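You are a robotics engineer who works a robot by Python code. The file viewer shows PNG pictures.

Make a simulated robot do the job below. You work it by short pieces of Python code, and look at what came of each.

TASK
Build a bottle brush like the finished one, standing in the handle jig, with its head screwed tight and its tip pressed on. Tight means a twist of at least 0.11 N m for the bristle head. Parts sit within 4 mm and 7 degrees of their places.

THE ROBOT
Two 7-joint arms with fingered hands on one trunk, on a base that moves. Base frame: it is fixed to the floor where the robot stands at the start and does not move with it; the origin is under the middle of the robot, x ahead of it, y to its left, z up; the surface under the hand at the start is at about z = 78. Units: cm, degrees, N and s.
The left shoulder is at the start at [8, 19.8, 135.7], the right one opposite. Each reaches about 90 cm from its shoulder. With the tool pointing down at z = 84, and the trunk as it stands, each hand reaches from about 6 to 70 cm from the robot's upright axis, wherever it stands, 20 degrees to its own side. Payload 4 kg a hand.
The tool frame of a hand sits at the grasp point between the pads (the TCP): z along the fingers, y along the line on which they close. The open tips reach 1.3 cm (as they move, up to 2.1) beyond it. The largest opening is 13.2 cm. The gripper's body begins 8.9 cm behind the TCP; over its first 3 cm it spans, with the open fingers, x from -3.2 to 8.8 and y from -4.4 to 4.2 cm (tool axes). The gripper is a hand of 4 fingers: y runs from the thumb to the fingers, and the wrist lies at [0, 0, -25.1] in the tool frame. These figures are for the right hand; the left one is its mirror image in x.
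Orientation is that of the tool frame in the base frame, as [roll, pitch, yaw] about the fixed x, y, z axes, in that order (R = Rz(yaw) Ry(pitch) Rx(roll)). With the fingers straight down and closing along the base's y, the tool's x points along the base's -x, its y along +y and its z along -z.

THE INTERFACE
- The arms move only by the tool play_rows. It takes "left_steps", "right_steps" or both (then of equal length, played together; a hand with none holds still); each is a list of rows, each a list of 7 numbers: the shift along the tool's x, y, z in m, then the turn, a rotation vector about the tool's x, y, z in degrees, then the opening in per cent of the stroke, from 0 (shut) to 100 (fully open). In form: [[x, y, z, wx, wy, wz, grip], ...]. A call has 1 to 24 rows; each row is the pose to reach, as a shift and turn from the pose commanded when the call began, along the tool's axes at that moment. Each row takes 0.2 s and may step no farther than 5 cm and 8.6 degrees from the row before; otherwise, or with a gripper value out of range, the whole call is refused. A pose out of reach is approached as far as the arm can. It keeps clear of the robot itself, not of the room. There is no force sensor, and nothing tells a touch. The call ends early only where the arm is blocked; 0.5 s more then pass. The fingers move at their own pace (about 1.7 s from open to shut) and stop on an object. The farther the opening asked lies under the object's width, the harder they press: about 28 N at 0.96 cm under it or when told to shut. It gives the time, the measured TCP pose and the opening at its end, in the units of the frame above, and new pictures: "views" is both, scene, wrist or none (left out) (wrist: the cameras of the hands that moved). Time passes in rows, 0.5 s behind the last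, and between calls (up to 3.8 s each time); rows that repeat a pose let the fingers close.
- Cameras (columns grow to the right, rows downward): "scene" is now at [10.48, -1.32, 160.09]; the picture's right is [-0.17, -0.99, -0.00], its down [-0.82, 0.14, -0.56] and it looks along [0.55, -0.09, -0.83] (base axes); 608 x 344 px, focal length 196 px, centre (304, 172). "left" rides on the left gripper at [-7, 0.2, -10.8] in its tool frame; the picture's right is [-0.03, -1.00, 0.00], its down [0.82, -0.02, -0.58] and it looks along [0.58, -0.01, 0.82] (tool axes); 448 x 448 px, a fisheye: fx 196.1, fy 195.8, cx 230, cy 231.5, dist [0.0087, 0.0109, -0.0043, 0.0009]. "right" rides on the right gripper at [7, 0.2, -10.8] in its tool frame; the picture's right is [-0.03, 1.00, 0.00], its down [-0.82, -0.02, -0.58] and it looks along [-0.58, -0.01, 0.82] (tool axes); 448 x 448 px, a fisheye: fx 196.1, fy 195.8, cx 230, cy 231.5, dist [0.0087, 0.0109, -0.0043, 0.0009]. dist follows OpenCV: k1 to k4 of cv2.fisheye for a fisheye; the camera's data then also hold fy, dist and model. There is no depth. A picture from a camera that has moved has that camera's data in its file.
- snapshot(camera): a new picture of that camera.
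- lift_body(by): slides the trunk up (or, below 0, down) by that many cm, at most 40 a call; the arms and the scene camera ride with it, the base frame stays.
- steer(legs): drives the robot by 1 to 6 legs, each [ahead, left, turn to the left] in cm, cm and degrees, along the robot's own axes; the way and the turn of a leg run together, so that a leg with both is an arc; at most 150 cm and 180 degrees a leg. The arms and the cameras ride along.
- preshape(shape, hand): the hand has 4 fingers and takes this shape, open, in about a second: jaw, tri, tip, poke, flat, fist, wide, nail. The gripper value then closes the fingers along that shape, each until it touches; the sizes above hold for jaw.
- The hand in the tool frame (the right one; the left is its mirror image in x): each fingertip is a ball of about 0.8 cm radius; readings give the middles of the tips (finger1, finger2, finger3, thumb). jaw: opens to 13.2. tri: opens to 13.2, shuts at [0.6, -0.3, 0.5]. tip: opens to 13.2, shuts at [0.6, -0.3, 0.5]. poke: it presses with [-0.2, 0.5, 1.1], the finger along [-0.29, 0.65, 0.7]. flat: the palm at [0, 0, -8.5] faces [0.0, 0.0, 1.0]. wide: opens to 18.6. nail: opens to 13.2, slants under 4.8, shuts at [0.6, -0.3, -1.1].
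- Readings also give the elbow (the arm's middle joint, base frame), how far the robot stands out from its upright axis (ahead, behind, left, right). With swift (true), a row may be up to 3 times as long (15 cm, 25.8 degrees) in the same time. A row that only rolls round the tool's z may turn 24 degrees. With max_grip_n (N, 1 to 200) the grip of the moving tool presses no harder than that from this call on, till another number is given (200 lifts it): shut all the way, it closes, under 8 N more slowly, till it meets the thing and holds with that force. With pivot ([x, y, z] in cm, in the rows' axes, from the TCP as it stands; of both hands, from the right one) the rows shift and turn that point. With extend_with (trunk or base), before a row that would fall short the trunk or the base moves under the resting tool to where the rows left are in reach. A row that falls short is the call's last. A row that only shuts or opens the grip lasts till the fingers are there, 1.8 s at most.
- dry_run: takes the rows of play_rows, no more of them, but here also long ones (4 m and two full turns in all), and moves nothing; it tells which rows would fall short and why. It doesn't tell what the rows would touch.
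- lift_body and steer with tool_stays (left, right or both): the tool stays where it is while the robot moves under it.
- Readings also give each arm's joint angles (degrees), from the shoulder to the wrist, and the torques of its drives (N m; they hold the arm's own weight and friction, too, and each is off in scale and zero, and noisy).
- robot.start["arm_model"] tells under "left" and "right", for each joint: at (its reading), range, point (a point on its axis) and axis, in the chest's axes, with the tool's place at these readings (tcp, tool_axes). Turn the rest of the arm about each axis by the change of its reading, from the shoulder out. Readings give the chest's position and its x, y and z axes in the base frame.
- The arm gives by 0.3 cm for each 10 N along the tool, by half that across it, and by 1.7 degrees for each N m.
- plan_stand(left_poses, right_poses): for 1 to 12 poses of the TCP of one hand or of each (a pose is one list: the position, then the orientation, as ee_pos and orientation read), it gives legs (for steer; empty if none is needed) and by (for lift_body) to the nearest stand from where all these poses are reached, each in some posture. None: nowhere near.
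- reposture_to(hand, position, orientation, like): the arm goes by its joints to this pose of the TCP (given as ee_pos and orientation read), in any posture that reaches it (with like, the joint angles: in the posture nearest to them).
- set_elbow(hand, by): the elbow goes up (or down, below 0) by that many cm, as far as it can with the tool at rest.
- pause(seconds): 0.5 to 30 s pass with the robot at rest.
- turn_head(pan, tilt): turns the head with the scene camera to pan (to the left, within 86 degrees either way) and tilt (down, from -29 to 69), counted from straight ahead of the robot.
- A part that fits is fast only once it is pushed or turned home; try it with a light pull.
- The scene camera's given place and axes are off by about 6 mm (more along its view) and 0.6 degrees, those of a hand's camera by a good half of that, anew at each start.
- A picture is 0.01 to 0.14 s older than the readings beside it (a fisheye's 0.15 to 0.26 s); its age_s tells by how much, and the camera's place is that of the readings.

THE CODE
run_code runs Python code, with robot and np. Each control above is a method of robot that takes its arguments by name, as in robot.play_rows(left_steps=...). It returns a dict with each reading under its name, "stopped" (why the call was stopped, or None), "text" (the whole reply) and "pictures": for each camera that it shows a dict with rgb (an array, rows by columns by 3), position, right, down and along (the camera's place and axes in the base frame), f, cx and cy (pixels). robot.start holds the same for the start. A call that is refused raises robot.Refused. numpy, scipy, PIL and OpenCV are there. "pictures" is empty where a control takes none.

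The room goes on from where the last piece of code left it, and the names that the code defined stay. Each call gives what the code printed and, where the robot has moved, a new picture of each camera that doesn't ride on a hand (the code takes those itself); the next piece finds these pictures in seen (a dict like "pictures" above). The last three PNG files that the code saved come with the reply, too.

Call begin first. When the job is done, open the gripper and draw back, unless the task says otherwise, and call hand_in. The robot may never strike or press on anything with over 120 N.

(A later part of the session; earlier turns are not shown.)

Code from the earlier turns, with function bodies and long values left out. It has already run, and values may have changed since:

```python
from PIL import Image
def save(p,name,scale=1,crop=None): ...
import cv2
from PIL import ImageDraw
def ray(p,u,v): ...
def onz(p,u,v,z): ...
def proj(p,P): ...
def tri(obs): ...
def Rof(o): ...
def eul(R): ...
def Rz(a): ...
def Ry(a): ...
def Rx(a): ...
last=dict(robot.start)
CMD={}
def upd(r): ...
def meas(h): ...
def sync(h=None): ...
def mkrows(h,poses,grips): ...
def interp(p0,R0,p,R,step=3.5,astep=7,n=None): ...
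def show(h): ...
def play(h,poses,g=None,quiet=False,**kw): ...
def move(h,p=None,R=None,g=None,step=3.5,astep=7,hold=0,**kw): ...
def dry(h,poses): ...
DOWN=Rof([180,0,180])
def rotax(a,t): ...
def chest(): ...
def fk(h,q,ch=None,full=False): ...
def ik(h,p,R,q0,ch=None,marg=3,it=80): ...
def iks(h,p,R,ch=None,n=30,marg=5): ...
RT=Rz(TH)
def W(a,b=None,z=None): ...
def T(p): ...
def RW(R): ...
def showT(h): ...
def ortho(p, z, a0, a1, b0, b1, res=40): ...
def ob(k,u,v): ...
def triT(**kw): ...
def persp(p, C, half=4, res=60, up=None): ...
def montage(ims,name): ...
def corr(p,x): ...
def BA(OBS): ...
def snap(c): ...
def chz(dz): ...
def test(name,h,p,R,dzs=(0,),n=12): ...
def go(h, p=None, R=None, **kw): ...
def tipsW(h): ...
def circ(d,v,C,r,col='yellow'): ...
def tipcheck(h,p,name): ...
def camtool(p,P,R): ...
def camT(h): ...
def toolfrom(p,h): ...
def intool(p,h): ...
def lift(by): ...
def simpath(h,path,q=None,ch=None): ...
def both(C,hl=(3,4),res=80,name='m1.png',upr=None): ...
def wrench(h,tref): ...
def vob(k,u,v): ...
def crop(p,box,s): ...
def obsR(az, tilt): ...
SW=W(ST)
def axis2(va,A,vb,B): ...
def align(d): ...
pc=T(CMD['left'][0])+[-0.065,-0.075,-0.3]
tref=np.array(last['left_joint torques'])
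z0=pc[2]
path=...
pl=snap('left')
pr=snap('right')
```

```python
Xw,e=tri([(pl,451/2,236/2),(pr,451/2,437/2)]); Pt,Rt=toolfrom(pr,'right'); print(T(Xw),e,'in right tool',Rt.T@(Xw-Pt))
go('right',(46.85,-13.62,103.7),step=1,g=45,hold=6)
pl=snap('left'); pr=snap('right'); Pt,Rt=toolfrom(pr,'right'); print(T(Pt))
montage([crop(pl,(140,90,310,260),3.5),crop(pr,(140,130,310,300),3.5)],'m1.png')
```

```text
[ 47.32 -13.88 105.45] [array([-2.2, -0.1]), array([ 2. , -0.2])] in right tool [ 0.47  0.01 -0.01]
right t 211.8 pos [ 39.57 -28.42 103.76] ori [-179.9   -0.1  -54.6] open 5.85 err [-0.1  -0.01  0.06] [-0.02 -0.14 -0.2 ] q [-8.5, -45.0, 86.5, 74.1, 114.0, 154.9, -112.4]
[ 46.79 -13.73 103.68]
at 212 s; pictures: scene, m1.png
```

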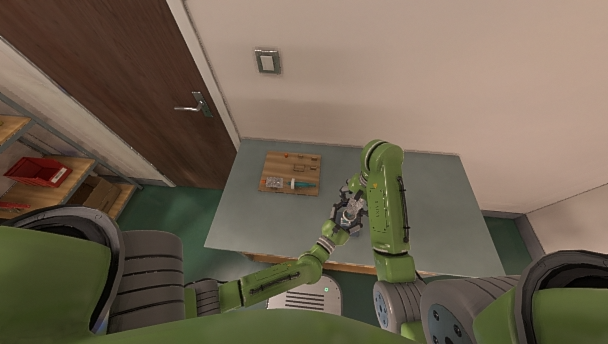

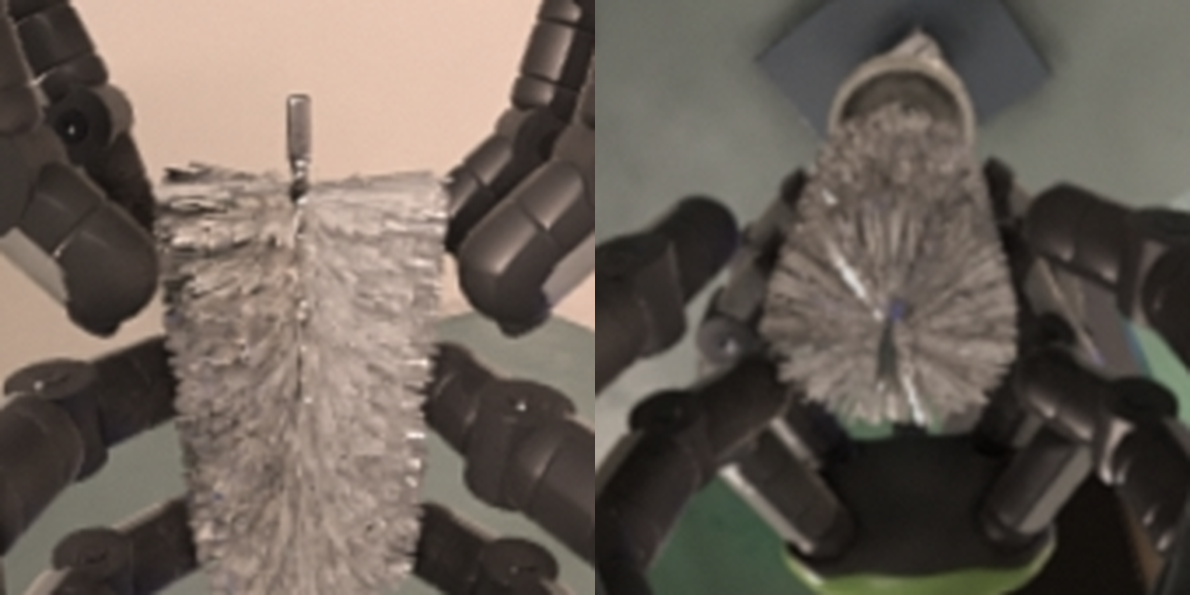

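```python
def rc(u,v): return (140+(u-595)/3.5,130+v/3.5)
for z in (105.3,105.6): 
    X=onz(pr,*rc(884,376),z); print('wire',z,T(X),Rt.T@(X-Pt))
o=ortho(pr,91.35,42,52,-18.6,-8.6,55); o2=ortho(pr,104.2,42,52,-18.6,-8.6,55); montage([o,o2],'m1.png')
Xw,e=tri([(pl,140+299/3.5,90+96/3.5),(pr,*rc(884,376))]); print(T(Xw),e)
print(T(toolfrom(pl,'left')[0]),T(meas('left')[0]))
```

```text
wire 105.3 [ 47.05 -13.58 105.3 ] [ 0.13 -0.28 -1.62]
wire 105.6 [ 47.23 -13.73 105.6 ] [ 0.36 -0.26 -1.92]
[ 47.12 -13.77 105.5 ] [array([-1.8, -0.1]), array([ 1.7, -0.2])]
[ 46.03 -13.23  98.64] [ 46.2  -13.27  98.74]
at 212 s; pictures: m1.png
```

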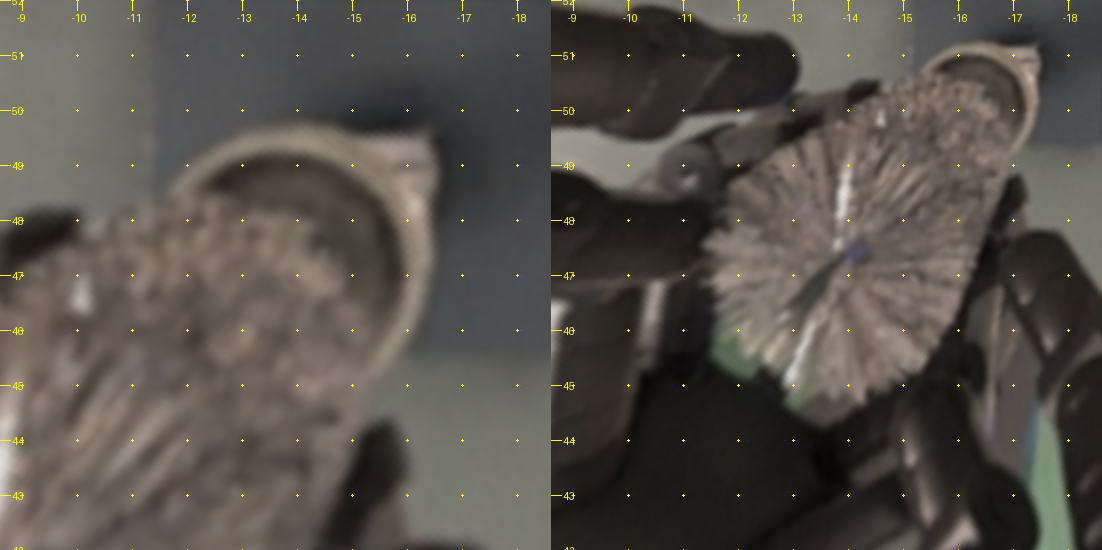

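```python
AX=np.array([47.12,-13.64])
go('right',(*AX,103.6),quiet=True)
move('right',g=0,hold=2,max_grip_n=4); print(last['right_fingertips'])
move('left',g=70,hold=2)
p0,R0=CMD['left']; go('left',T(p0-6.5*R0[:,2]),step=1.5)
pl=snap('left'); pr=snap('right'); print(last['right_fingertips'])
save(pl,'left.png',2); montage([crop(pr,(140,130,310,300),3.5)],'m1.png')
```

```text
right t 214.5 pos [ 39.86 -28.42 103.56] ori [-179.9   -0.1  -54.6] open 2.39 err [-0.05  0.1  -0.04] [-0.02 -0.14 -0.2 ] q [-8.4, -44.2, 86.0, 73.7, 114.2, 154.6, -112.2]
[[1.8, 1.85, 0.56], [-1.82, 2.07, 0.47], [-1.73, -2.13, 0.55], [1.88, -1.78, 0.47]]
left t 217.3 pos [ 39.13 -27.92  98.79] ori [78.  87.9 23.9] open 9.03 err [-0.11 -0.04  0.07] [-0.11  0.08  0.3 ] q [-64.6, -33.4, 32.0, 75.9, 54.3, 38.9, 17.6]
left t 218.8 pos [ 35.3  -22.57  98.65] ori [78.6 87.9 24.4] open 9.03 err [-0.15  0.02 -0.03] [-0.09  0.09  0.2 ] q [-75.7, -42.8, 32.7, 81.8, 55.9, 51.7, 11.6]
[[1.8, 1.85, 0.56], [-1.82, 2.07, 0.47], [-1.73, -2.13, 0.55], [1.88, -1.78, 0.47]]
at 219 s; pictures: scene, left.png, m1.png
```

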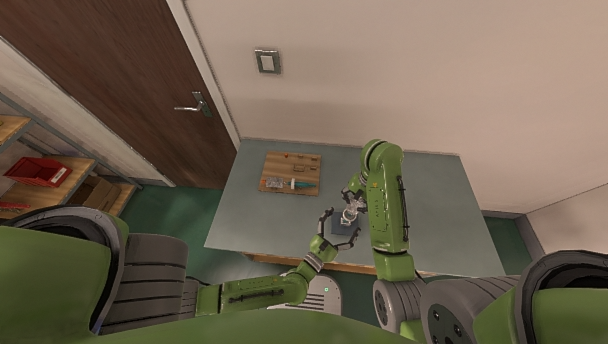

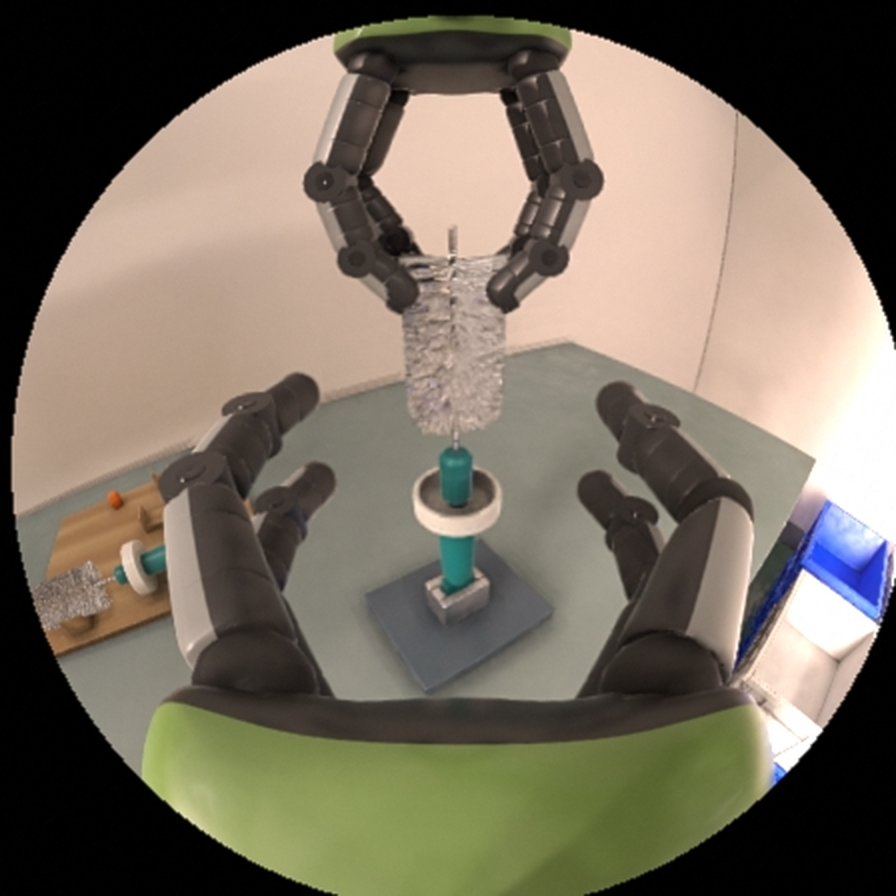

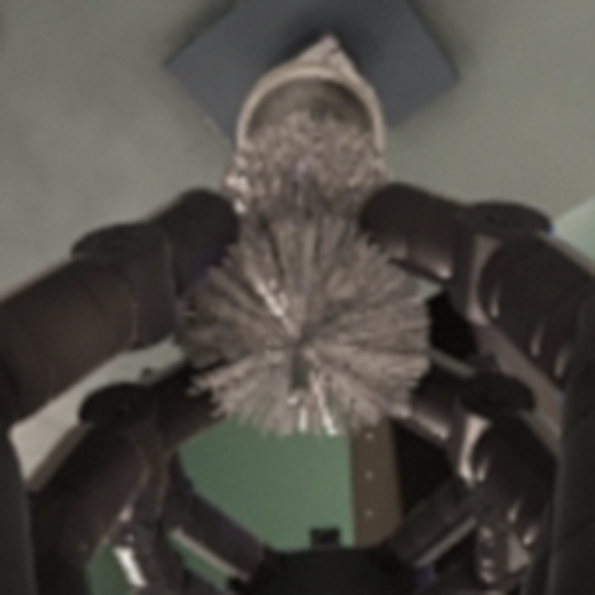

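```python
PIV=np.array([47.02,-13.57]); ST8=dict(psi=145.,z=103.55,turned=0.)
EOFF=np.array([-0.12,0,0])
def rpose(psi,z,e=None):
    e=EOFF if e is None else e
    R=Rz(psi)@DOWN; return W(np.r_[PIV,z]-R@e),RW(R)
def roll(dpsi,dz=0,stepdeg=8,g=None,e=None,**kw):
    n=max(1,int(np.ceil(abs(dpsi)/stepdeg))); psi0,z0=ST8['psi'],ST8['z']
    ps=[rpose(psi0+dpsi*i/n,z0+dz*i/n,e) for i in range(1,n+1)]
    for i in range(0,n,int(150//stepdeg)):
        r=play('right',ps[i:i+int(150//stepdeg)],g,quiet=True,**kw)
        if r['stopped']: raise RuntimeError('stopped')
    ST8['psi']+=dpsi; ST8['z']+=dz
def wiretop(p):
    v=persp(p,W(47.0,-13.6,105.0),(1.2,1.5),50); g=v['rgb'].astype(float).mean(2)
    bg=np.median(g[:20]); prof=(bg-g[:, 35:85]).clip(0).sum(1)
    return v,prof
LOG=[]
def rec(tag):
    p=snap('left'); LOG.append((tag,p))
    print(tag,'psi',ST8['psi'],'q7',last['right_joint angles'][6],'tau7',last['right_joint torques'][6],'z',last['right_ee_pos'][2],'F',wrench('right',tref),'open',last['right_opening'])
def strip(items,name='m1.png'):
    ims=[]
    p0=items[0][1]
    for tag,p in items:
        q=dict(p0); q['rgb']=p['rgb']
        v=persp(q,W(47.0,-13.6,98.5),(3,9.5),45); im=Image.fromarray(v['rgb']); ImageDraw.Draw(im).text((3,3),str(tag),fill='blue'); ims.append(im)
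    montage(ims,name)
upd(robot.pause(seconds=0.5)); tref=np.array(last['right_joint torques']); rec(0)
roll(0,-0.08); rec('push')
for i in range(3):
    roll(-45,-0.02); ST8['turned']+=45; rec(ST8['turned'])
strip(LOG[-5:])
```

```text
0 psi 145.0 q7 -112.2 tau7 0.06 z 103.55 F [0. 0. 0.] open 2.36
push psi 145.0 q7 -112.2 tau7 0.01 z 103.6 F [-1.14 -1.02 -0.4 ] open 2.37
45.0 psi 100.0 q7 -66.9 tau7 -0.02 z 103.43 F [-4.58 -1.04 -1.22] open 2.32
90.0 psi 55.0 q7 -23.0 tau7 0.01 z 103.45 F [-4.08 -1.06 -0.54] open 2.31
135.0 psi 10.0 q7 22.3 tau7 0.01 z 103.44 F [ 1.34 -0.77 -3.94] open 2.28
at 225 s; pictures: scene, m1.png
```

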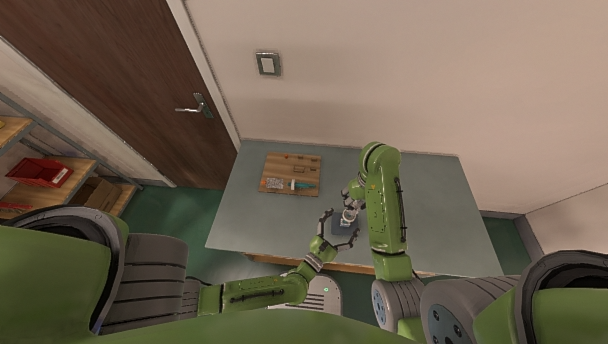

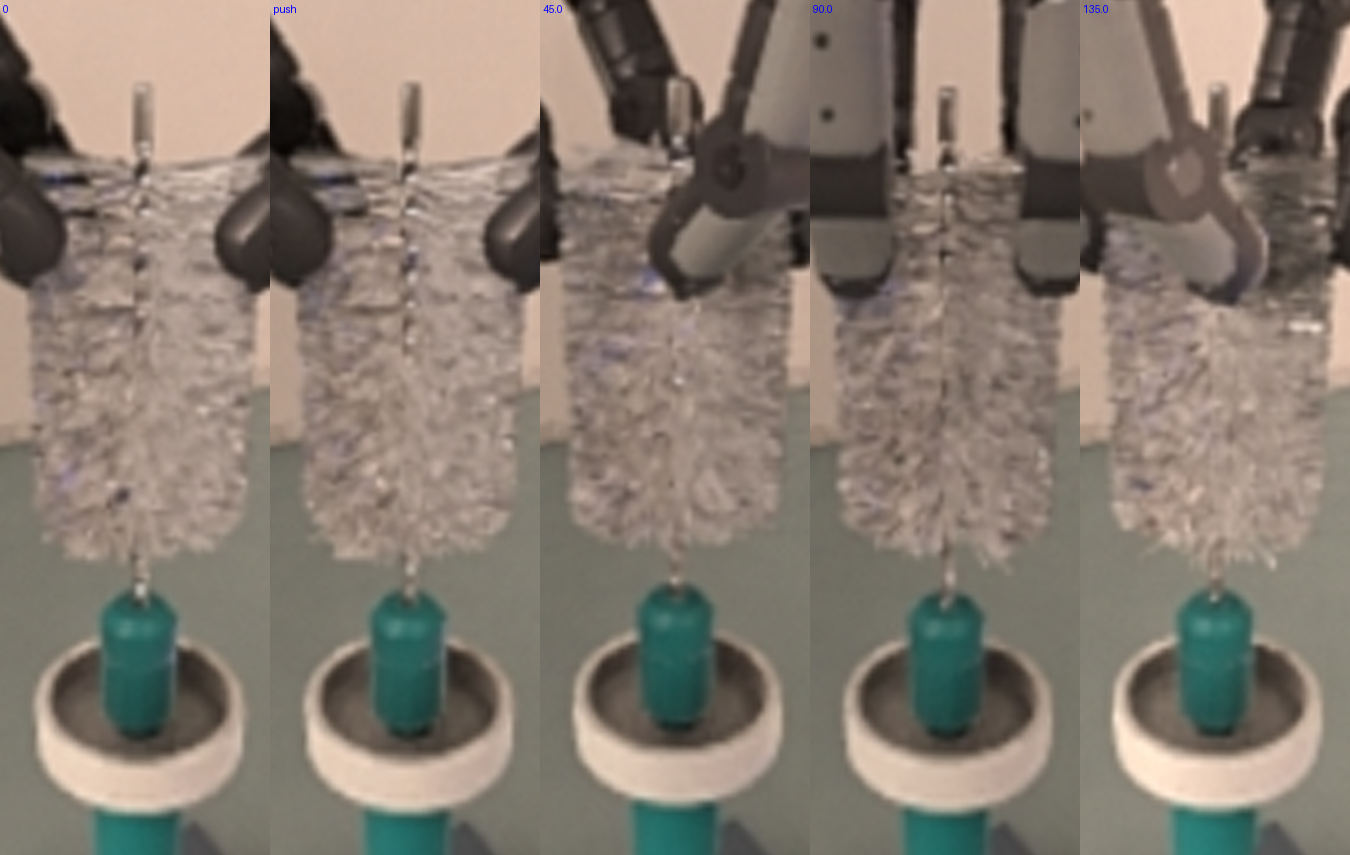

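```python
for i in range(3):
    roll(-45,-0.03); ST8['turned']+=45; rec(ST8['turned'])
strip([LOG[0]]+LOG[-4:])
```

```text
180.0 psi -35.0 q7 67.6 tau7 0.05 z 103.4 F [ 1.7  -0.29 -2.7 ] open 2.34
225.0 psi -80.0 q7 114.1 tau7 0.0 z 103.47 F [-1.61 -1.4  -1.15] open 2.39
270.0 psi -125.0 q7 153.9 tau7 0.05 z 103.38 F [-2.33 -2.12 -0.45] open 2.33
at 230 s; pictures: scene, m1.png
```

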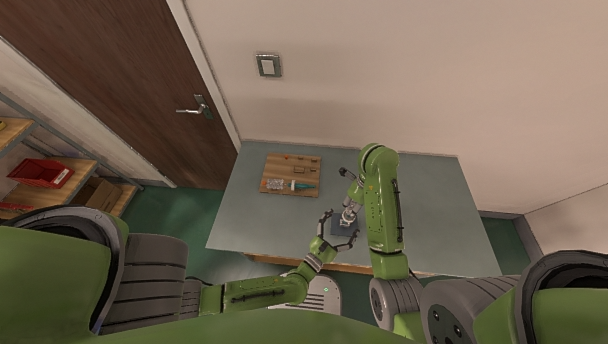

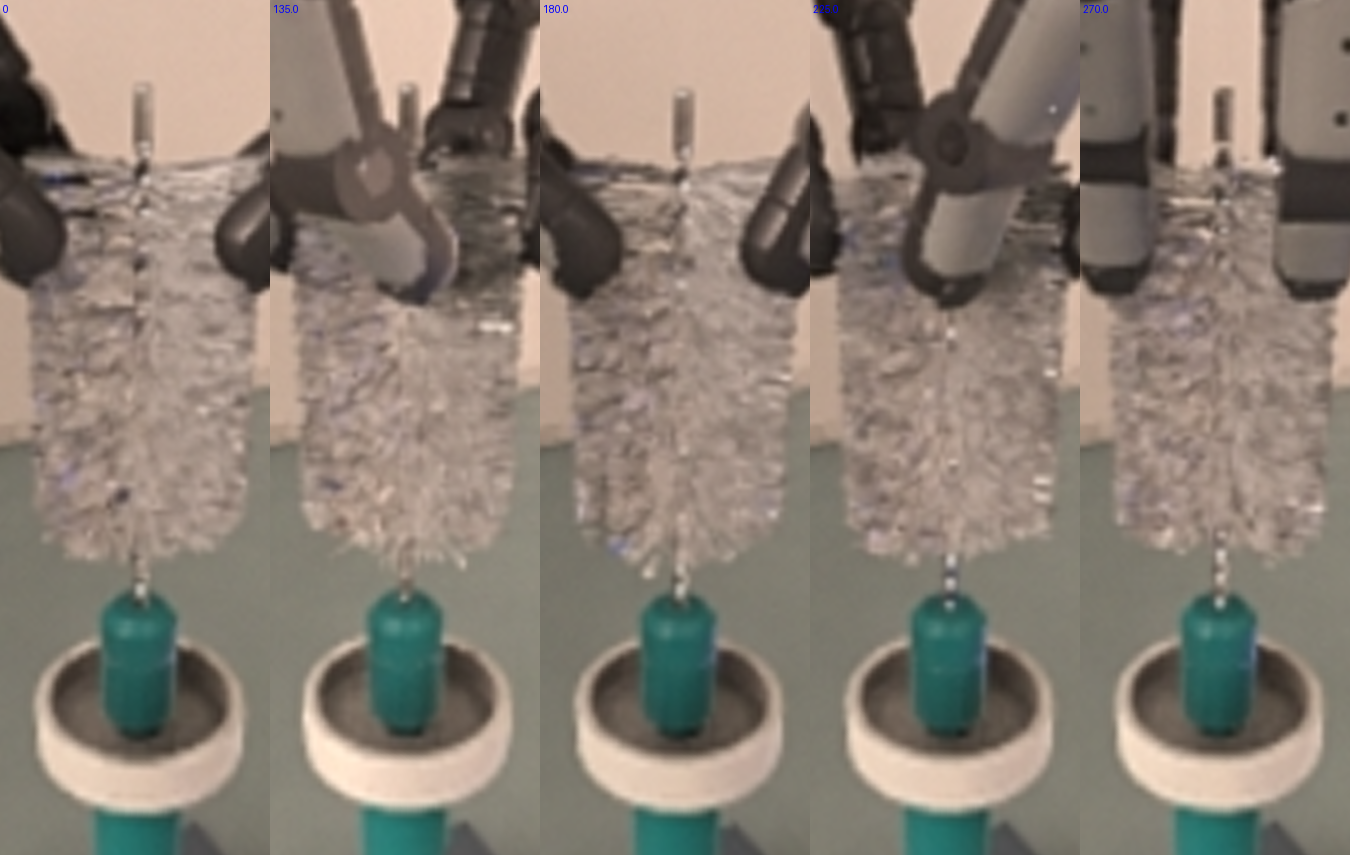

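```python
move('right',g=48,hold=2,quiet=True); rec('open')
roll(150,0.15,stepdeg=8,e=np.zeros(3)); rec('back1')
roll(160,0.0,stepdeg=8); rec('back2')
strip([LOG[0]]+LOG[-4:])
pr=snap('right'); montage([crop(pr,(140,130,310,300),3.5)],'m2.png')
```

```text
open psi -125.0 q7 153.8 tau7 0.01 z 103.34 F [ 2.38  0.02 -2.85] open 6.28
back1 psi 25.0 q7 14.5 tau7 0.06 z 103.63 F [ 0.4   0.16 -1.3 ] open 6.28
back2 psi 185.0 q7 -146.9 tau7 0.03 z 103.51 F [ 1.62  0.26 -0.32] open 6.28
at 241 s; pictures: scene, m1.png, m2.png
```

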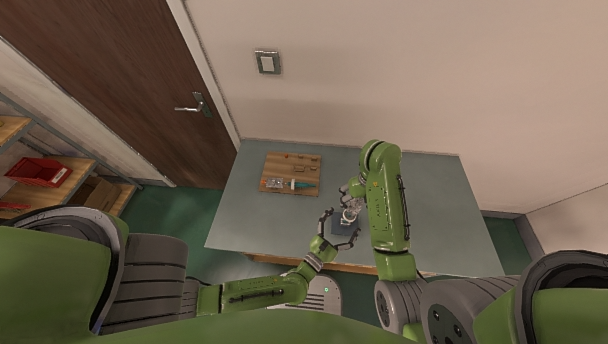

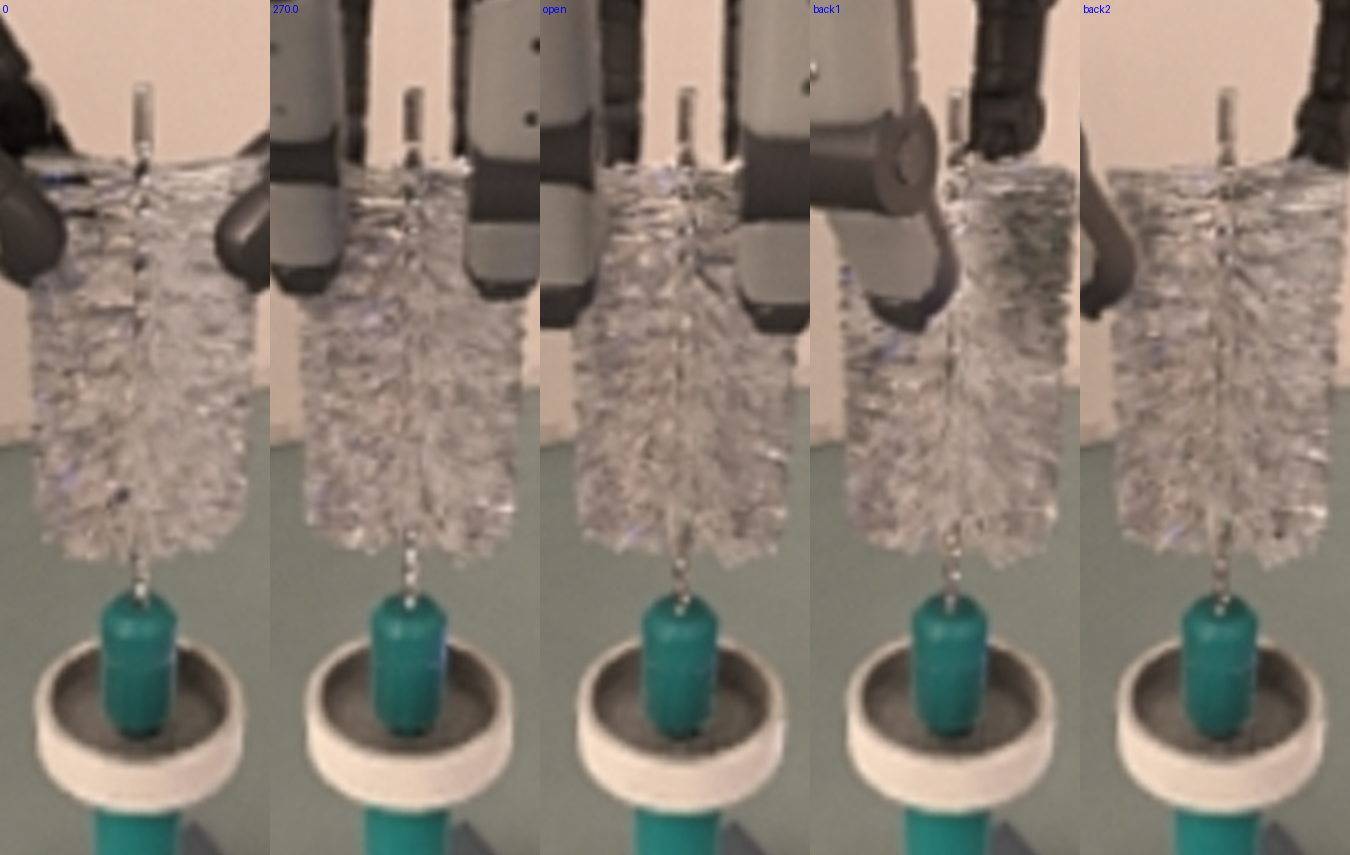

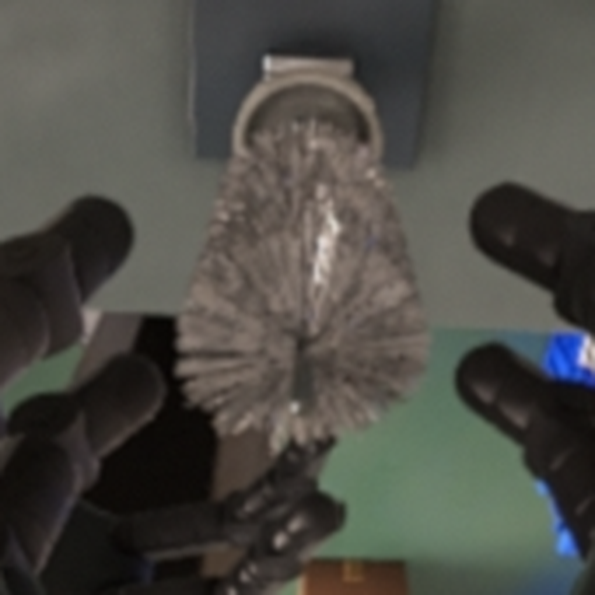

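```python
def stroke(total=300,step=30,feed=0.15,lim=0.13):
    out=[]
    for i in range(int(total/step)):
        roll(-step,-feed*step/360); ST8['turned']+=step
        t=last['right_joint torques'][6]; out.append((ST8['turned'],t))
        if t>lim:
            ts=[upd(robot.pause(seconds=0.5))['right_joint torques'][6] for _ in range(3)]
            print('high',t,ts)
            if np.mean(ts)>lim-0.03: break
    print(out); rec(ST8['turned'])
EOFF=np.zeros(3)
roll(0,-0.15); move('right',g=0,hold=2,max_grip_n=4); print(last['right_fingertips']); rec('closed')
roll(0,-0.05)
stroke()
strip([LOG[0]]+LOG[-3:])
```

```text
right t 244.2 pos [ 39.91 -28.43 103.34] ori [179.9   0.  -14.6] open 2.24 err [ 0.07 -0.01  0.02] [-0.1   0.03 -0.2 ] q [-8.5, -46.8, 90.2, 69.3, 119.8, 148.0, -146.6]
[[1.79, 1.92, 0.48], [-1.73, 2.07, 0.47], [-1.82, -2.08, 0.48], [1.91, -1.83, 0.49]]
closed psi 185.0 q7 -146.6 tau7 0.02 z 103.34 F [-1.08 -0.94  0.35] open 2.24
[(300.0, -0.01), (330.0, 0.01), (360.0, 0.02), (390.0, 0.03), (420.0, 0.08), (450.0, 0.04), (480.0, 0.04), (510.0, 0.01), (540.0, 0.02), (570.0, 0.05)]
570.0 psi -115.0 q7 148.0 tau7 0.05 z 103.21 F [ 3.79  0.99 -3.58] open 2.4
at 257 s; pictures: scene, m1.png
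```

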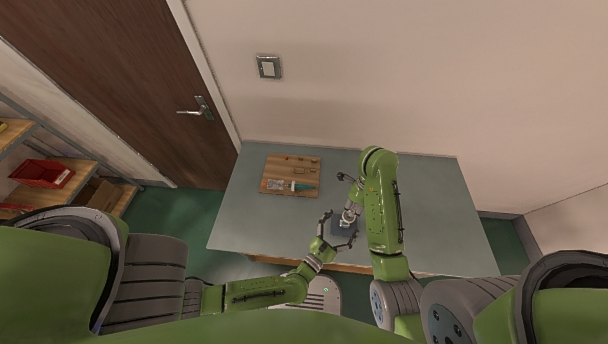

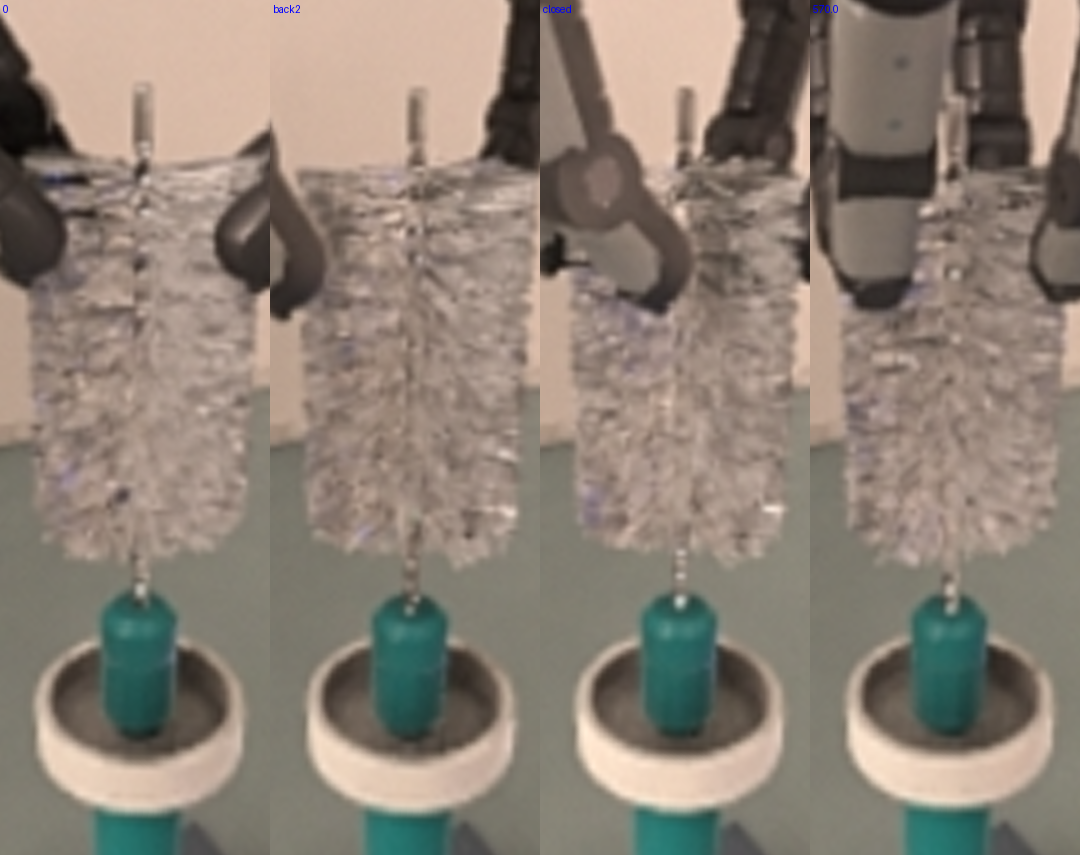

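```python
def regrip(F=4,psi=185):
    move('right',g=48,hold=2,quiet=True)
    d=psi-ST8['psi']; roll(d/2,0.1); roll(d/2,0); rec('back')
    roll(0,-0.1); move('right',g=0,hold=2,max_grip_n=F,quiet=True); print(last['right_fingertips'],last['right_joint torques'][6])
    roll(0,-0.04)
regrip(); pa=snap('right')
stroke()
pb=snap('right')
strip([LOG[0]]+LOG[-3:]); montage([crop(p,(160,150,290,280),4.5) for p in (pa,pb)],'m2.png')
```

```text
back psi 185.0 q7 -144.1 tau7 0.05 z 103.4 F [-0.07 -0.6  -0.48] open 6.31
[[1.84, 1.85, 0.54], [-1.76, 1.88, 0.55], [-1.79, -2.12, 0.46], [1.9, -2.01, 0.51]] 0.03
[(600.0, 0.03), (630.0, 0.08), (660.0, 0.03), (690.0, 0.05), (720.0, 0.01), (750.0, 0.04), (780.0, -0.01), (810.0, 0.01), (840.0, 0.02), (870.0, 0.02)]
870.0 psi -115.0 q7 148.8 tau7 0.02 z 103.13 F [ 2.16  0.09 -2.1 ] open 2.46
at 282 s; pictures: scene, m1.png, m2.png
```

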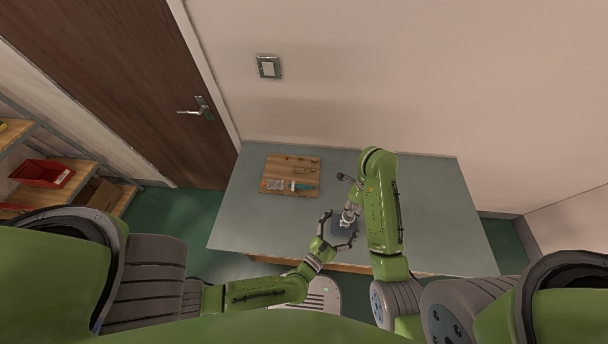

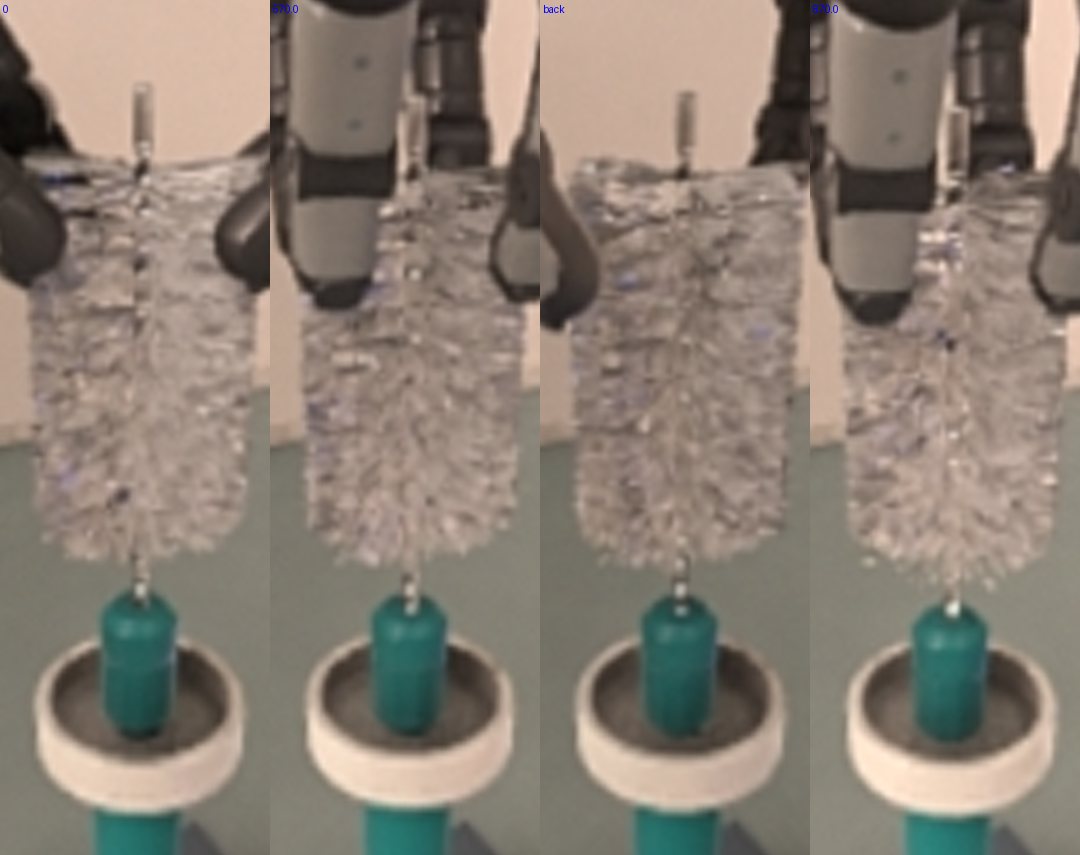

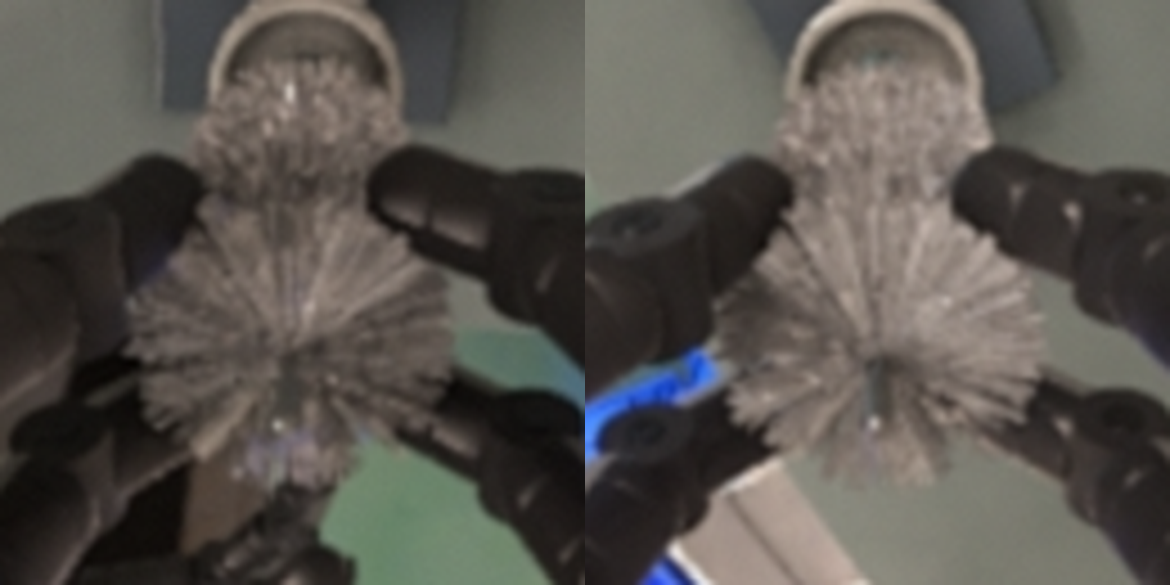

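```python
ST8['z']-=0.0
regrip(); pa=snap('right')
stroke(total=300,step=15,feed=0.15,lim=0.12)
pb=snap('right')
strip([LOG[0]]+LOG[-3:]); montage([crop(p,(160,150,290,280),4.5) for p in (pa,pb)],'m2.png')
```

```text
back psi 185.0 q7 -145.4 tau7 0.08 z 103.24 F [ 1.43  0.54 -2.12] open 6.25
[[1.85, 1.81, 0.52], [-1.82, 2.14, 0.49], [-1.76, -2.06, 0.43], [2.03, -1.78, 0.53]] 0.03
[(885.0, 0.04), (900.0, 0.03), (915.0, 0.08), (930.0, 0.02), (945.0, 0.0), (960.0, 0.0), (975.0, 0.03), (990.0, 0.01), (1005.0, 0.06), (1020.0, 0.01), (1035.0, 0.06), (1050.0, 0.02), (1065.0, 0.06), (1080.0, -0.02), (1095.0, 0.04), (1110.0, -0.03), (1125.0, -0.04), (1140.0, 0.0), (1155.0, -0.02), (1170.0, 0.03)]
1170.0 psi -115.0 q7 147.9 tau7 0.03 z 102.97 F [-0.9  -1.06 -1.  ] open 2.41
at 315 s; pictures: scene, m1.png, m2.png
```

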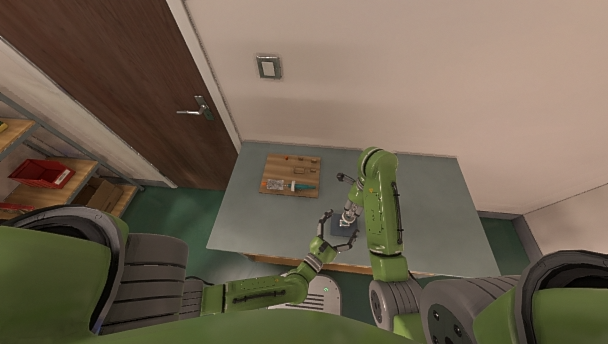

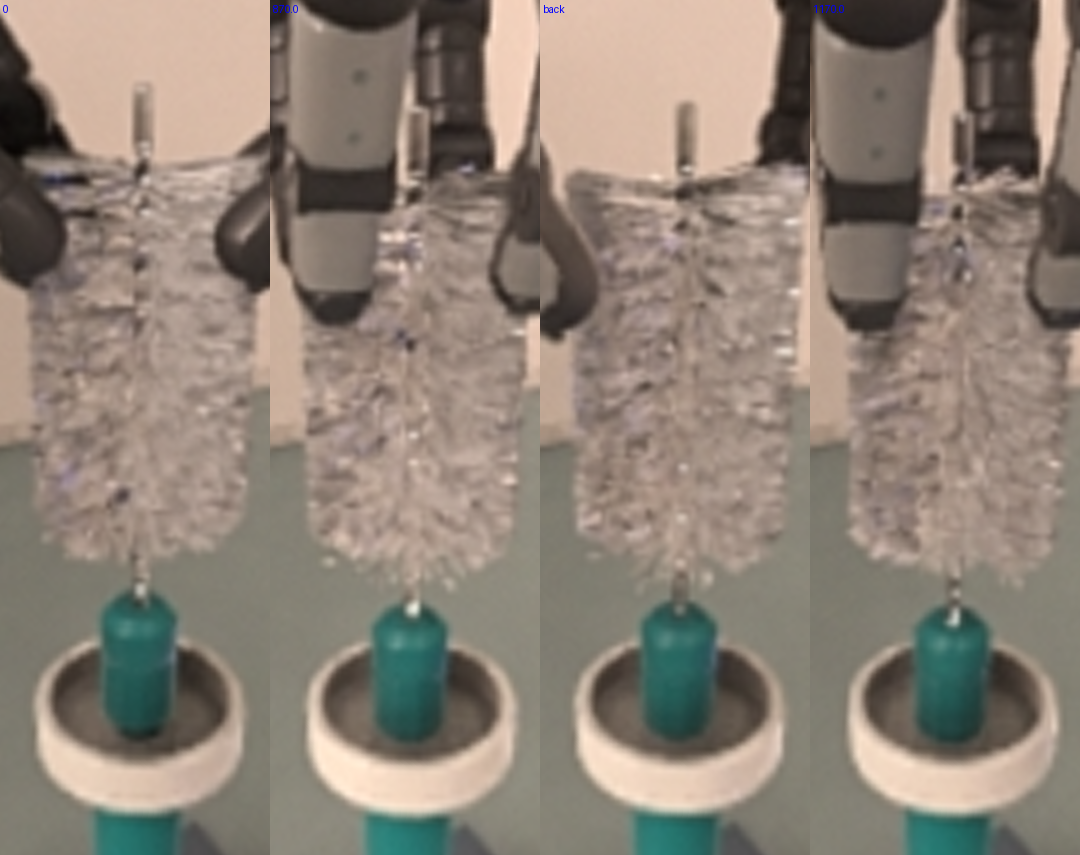

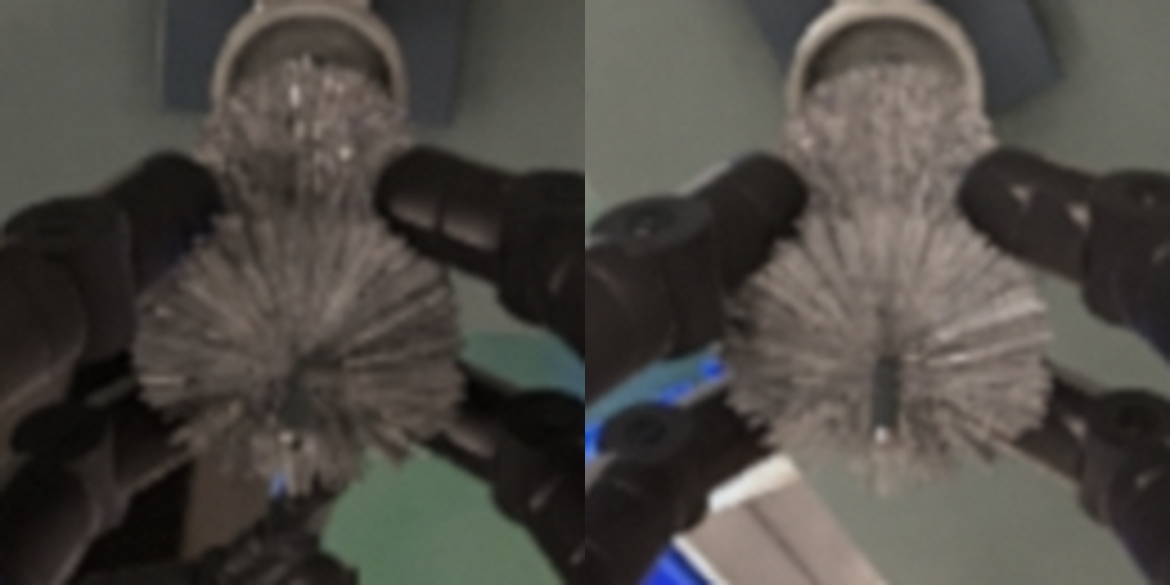

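```python
regrip(); pa=snap('right')
stroke(total=300,step=15,feed=0.2,lim=0.12)
pb=snap('right')
strip([LOG[0]]+LOG[-3:]); montage([crop(p,(160,150,290,280),4.5) for p in (pa,pb)],'m2.png')
```

```text
back psi 185.0 q7 -143.9 tau7 -0.01 z 102.86 F [-5.2  -1.58  2.89] open 6.23
[[1.83, 1.95, 0.44], [-1.8, 2.19, 0.52], [-1.82, -2.07, 0.54], [1.86, -1.87, 0.56]] -0.02
[(1185.0, 0.08), (1200.0, 0.04), (1215.0, 0.02), (1230.0, 0.01), (1245.0, 0.02), (1260.0, 0.04), (1275.0, 0.0), (1290.0, 0.02), (1305.0, 0.03), (1320.0, 0.01), (1335.0, 0.04), (1350.0, 0.03), (1365.0, 0.01), (1380.0, 0.01), (1395.0, 0.04), (1410.0, -0.03), (1425.0, 0.05), (1440.0, -0.01), (1455.0, -0.02), (1470.0, -0.02)]
1470.0 psi -115.0 q7 147.6 tau7 -0.02 z 102.52 F [-0.2  -0.73 -1.78] open 2.56
at 347 s; pictures: scene, m1.png, m2.png
```

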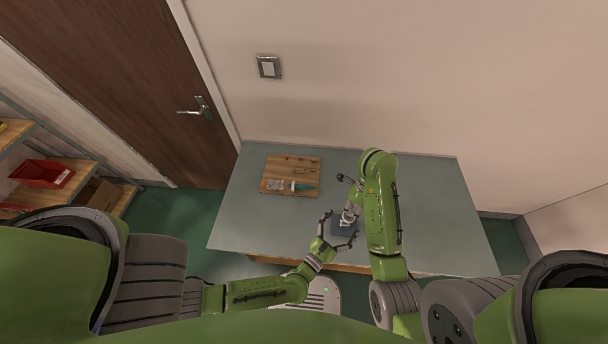

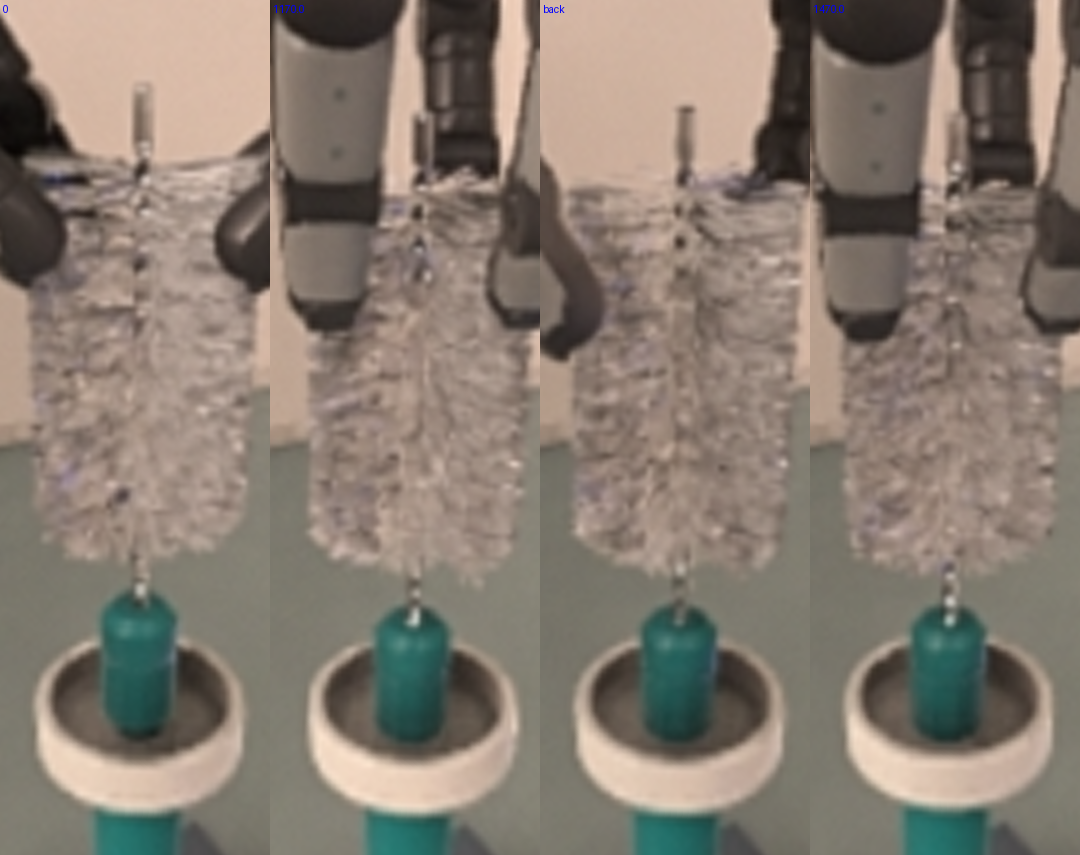

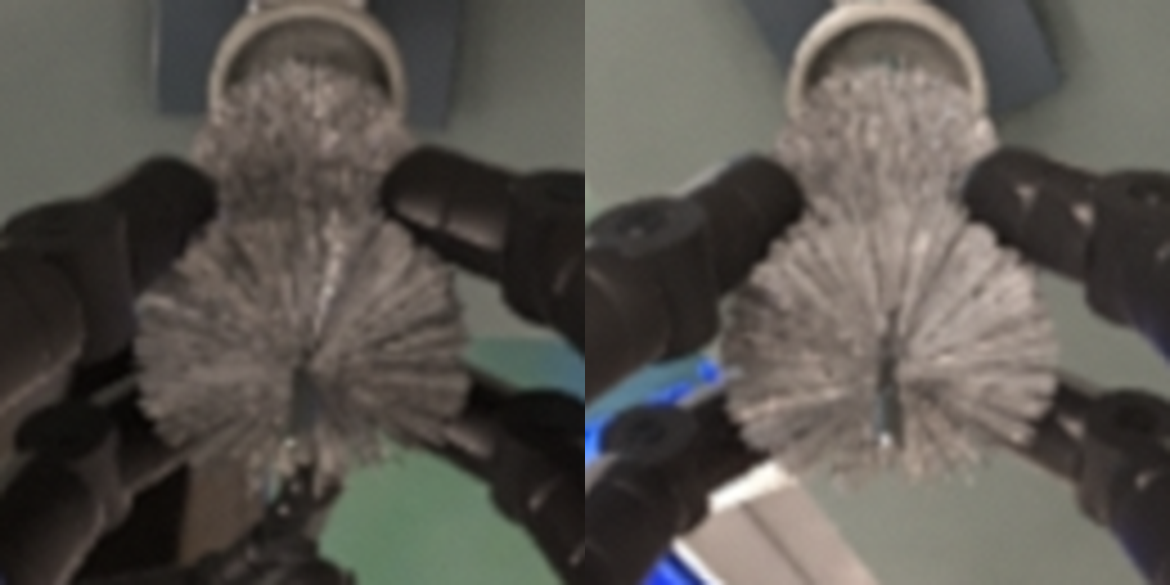

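```python
P0=LOG[0][1]
def patch(p):
    q=dict(P0); q['rgb']=p['rgb']
    g=persp(q,W(47.0,-13.6,98.3),(1.9,1.6),12)['rgb'].astype(np.float32).mean(2)
    return g-cv2.GaussianBlur(g,(0,0),4)
def same(a,b):
    return cv2.matchTemplate(a,b[3:-3,3:-3].copy(),cv2.TM_CCOEFF_NORMED).max()
def stroke2(total=300,step=15,feed=0.125,lim=0.12,stopstill=3):
    prev=patch(snap('left')); still=0
    for i in range(int(total/step)):
        roll(-step,-feed*step/360); ST8['turned']+=step
        t=last['right_joint torques'][6]; cur=patch(snap('left')); s=same(prev,cur); prev=cur
        print((ST8['turned'],t,round(float(s),2)),end=' ')
        still=still+1 if s>0.8 else 0
        if abs(t)>lim:
            ts=[upd(robot.pause(seconds=0.5))['right_joint torques'][6] for _ in range(3)]
            print('high',t,ts)
            if abs(np.mean(ts))>lim-0.03: break
        if still>=stopstill: break
    print(); rec(ST8['turned'])
a=patch(snap('left')); b=patch(snap('left')); print(same(a,b),same(a,patch(LOG[-1][1])),same(a,patch(LOG[-2][1])))
ST8['z']+=0.0
regrip(); pa=snap('right')
stroke2()
pb=snap('right')
strip([LOG[0]]+LOG[-3:]); montage([crop(p,(160,150,290,280),4.5) for p in (pa,pb)],'m2.png')
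```

```text
0.9950159 0.9958212 0.12551986
back psi 185.0 q7 -143.2 tau7 0.04 z 102.66 F [ 0.63 -0.29 -1.31] open 6.3
[[1.81, 1.87, 0.5], [-1.84, 2.1, 0.52], [-1.8, -2.14, 0.57], [1.9, -1.88, 0.54]] 0.01
(1485.0, 0.0, 0.08) (1500.0, 0.06, 0.16) (1515.0, -0.01, 0.16) (1530.0, 0.08, 0.13) (1545.0, 0.01, 0.13) (1560.0, -0.05, 0.16) (1575.0, 0.02, 0.07) (1590.0, 0.06, 0.13) (1605.0, 0.09, 0.16) (1620.0, 0.15, 0.08) high 0.15 [0.11, 0.17, 0.16]

1620.0 psi 35.0 q7 0.4 tau7 0.16 z 102.47 F [ 0.96 -0.74 -2.14] open 2.35
at 371 s; pictures: scene, m1.png, m2.png
```

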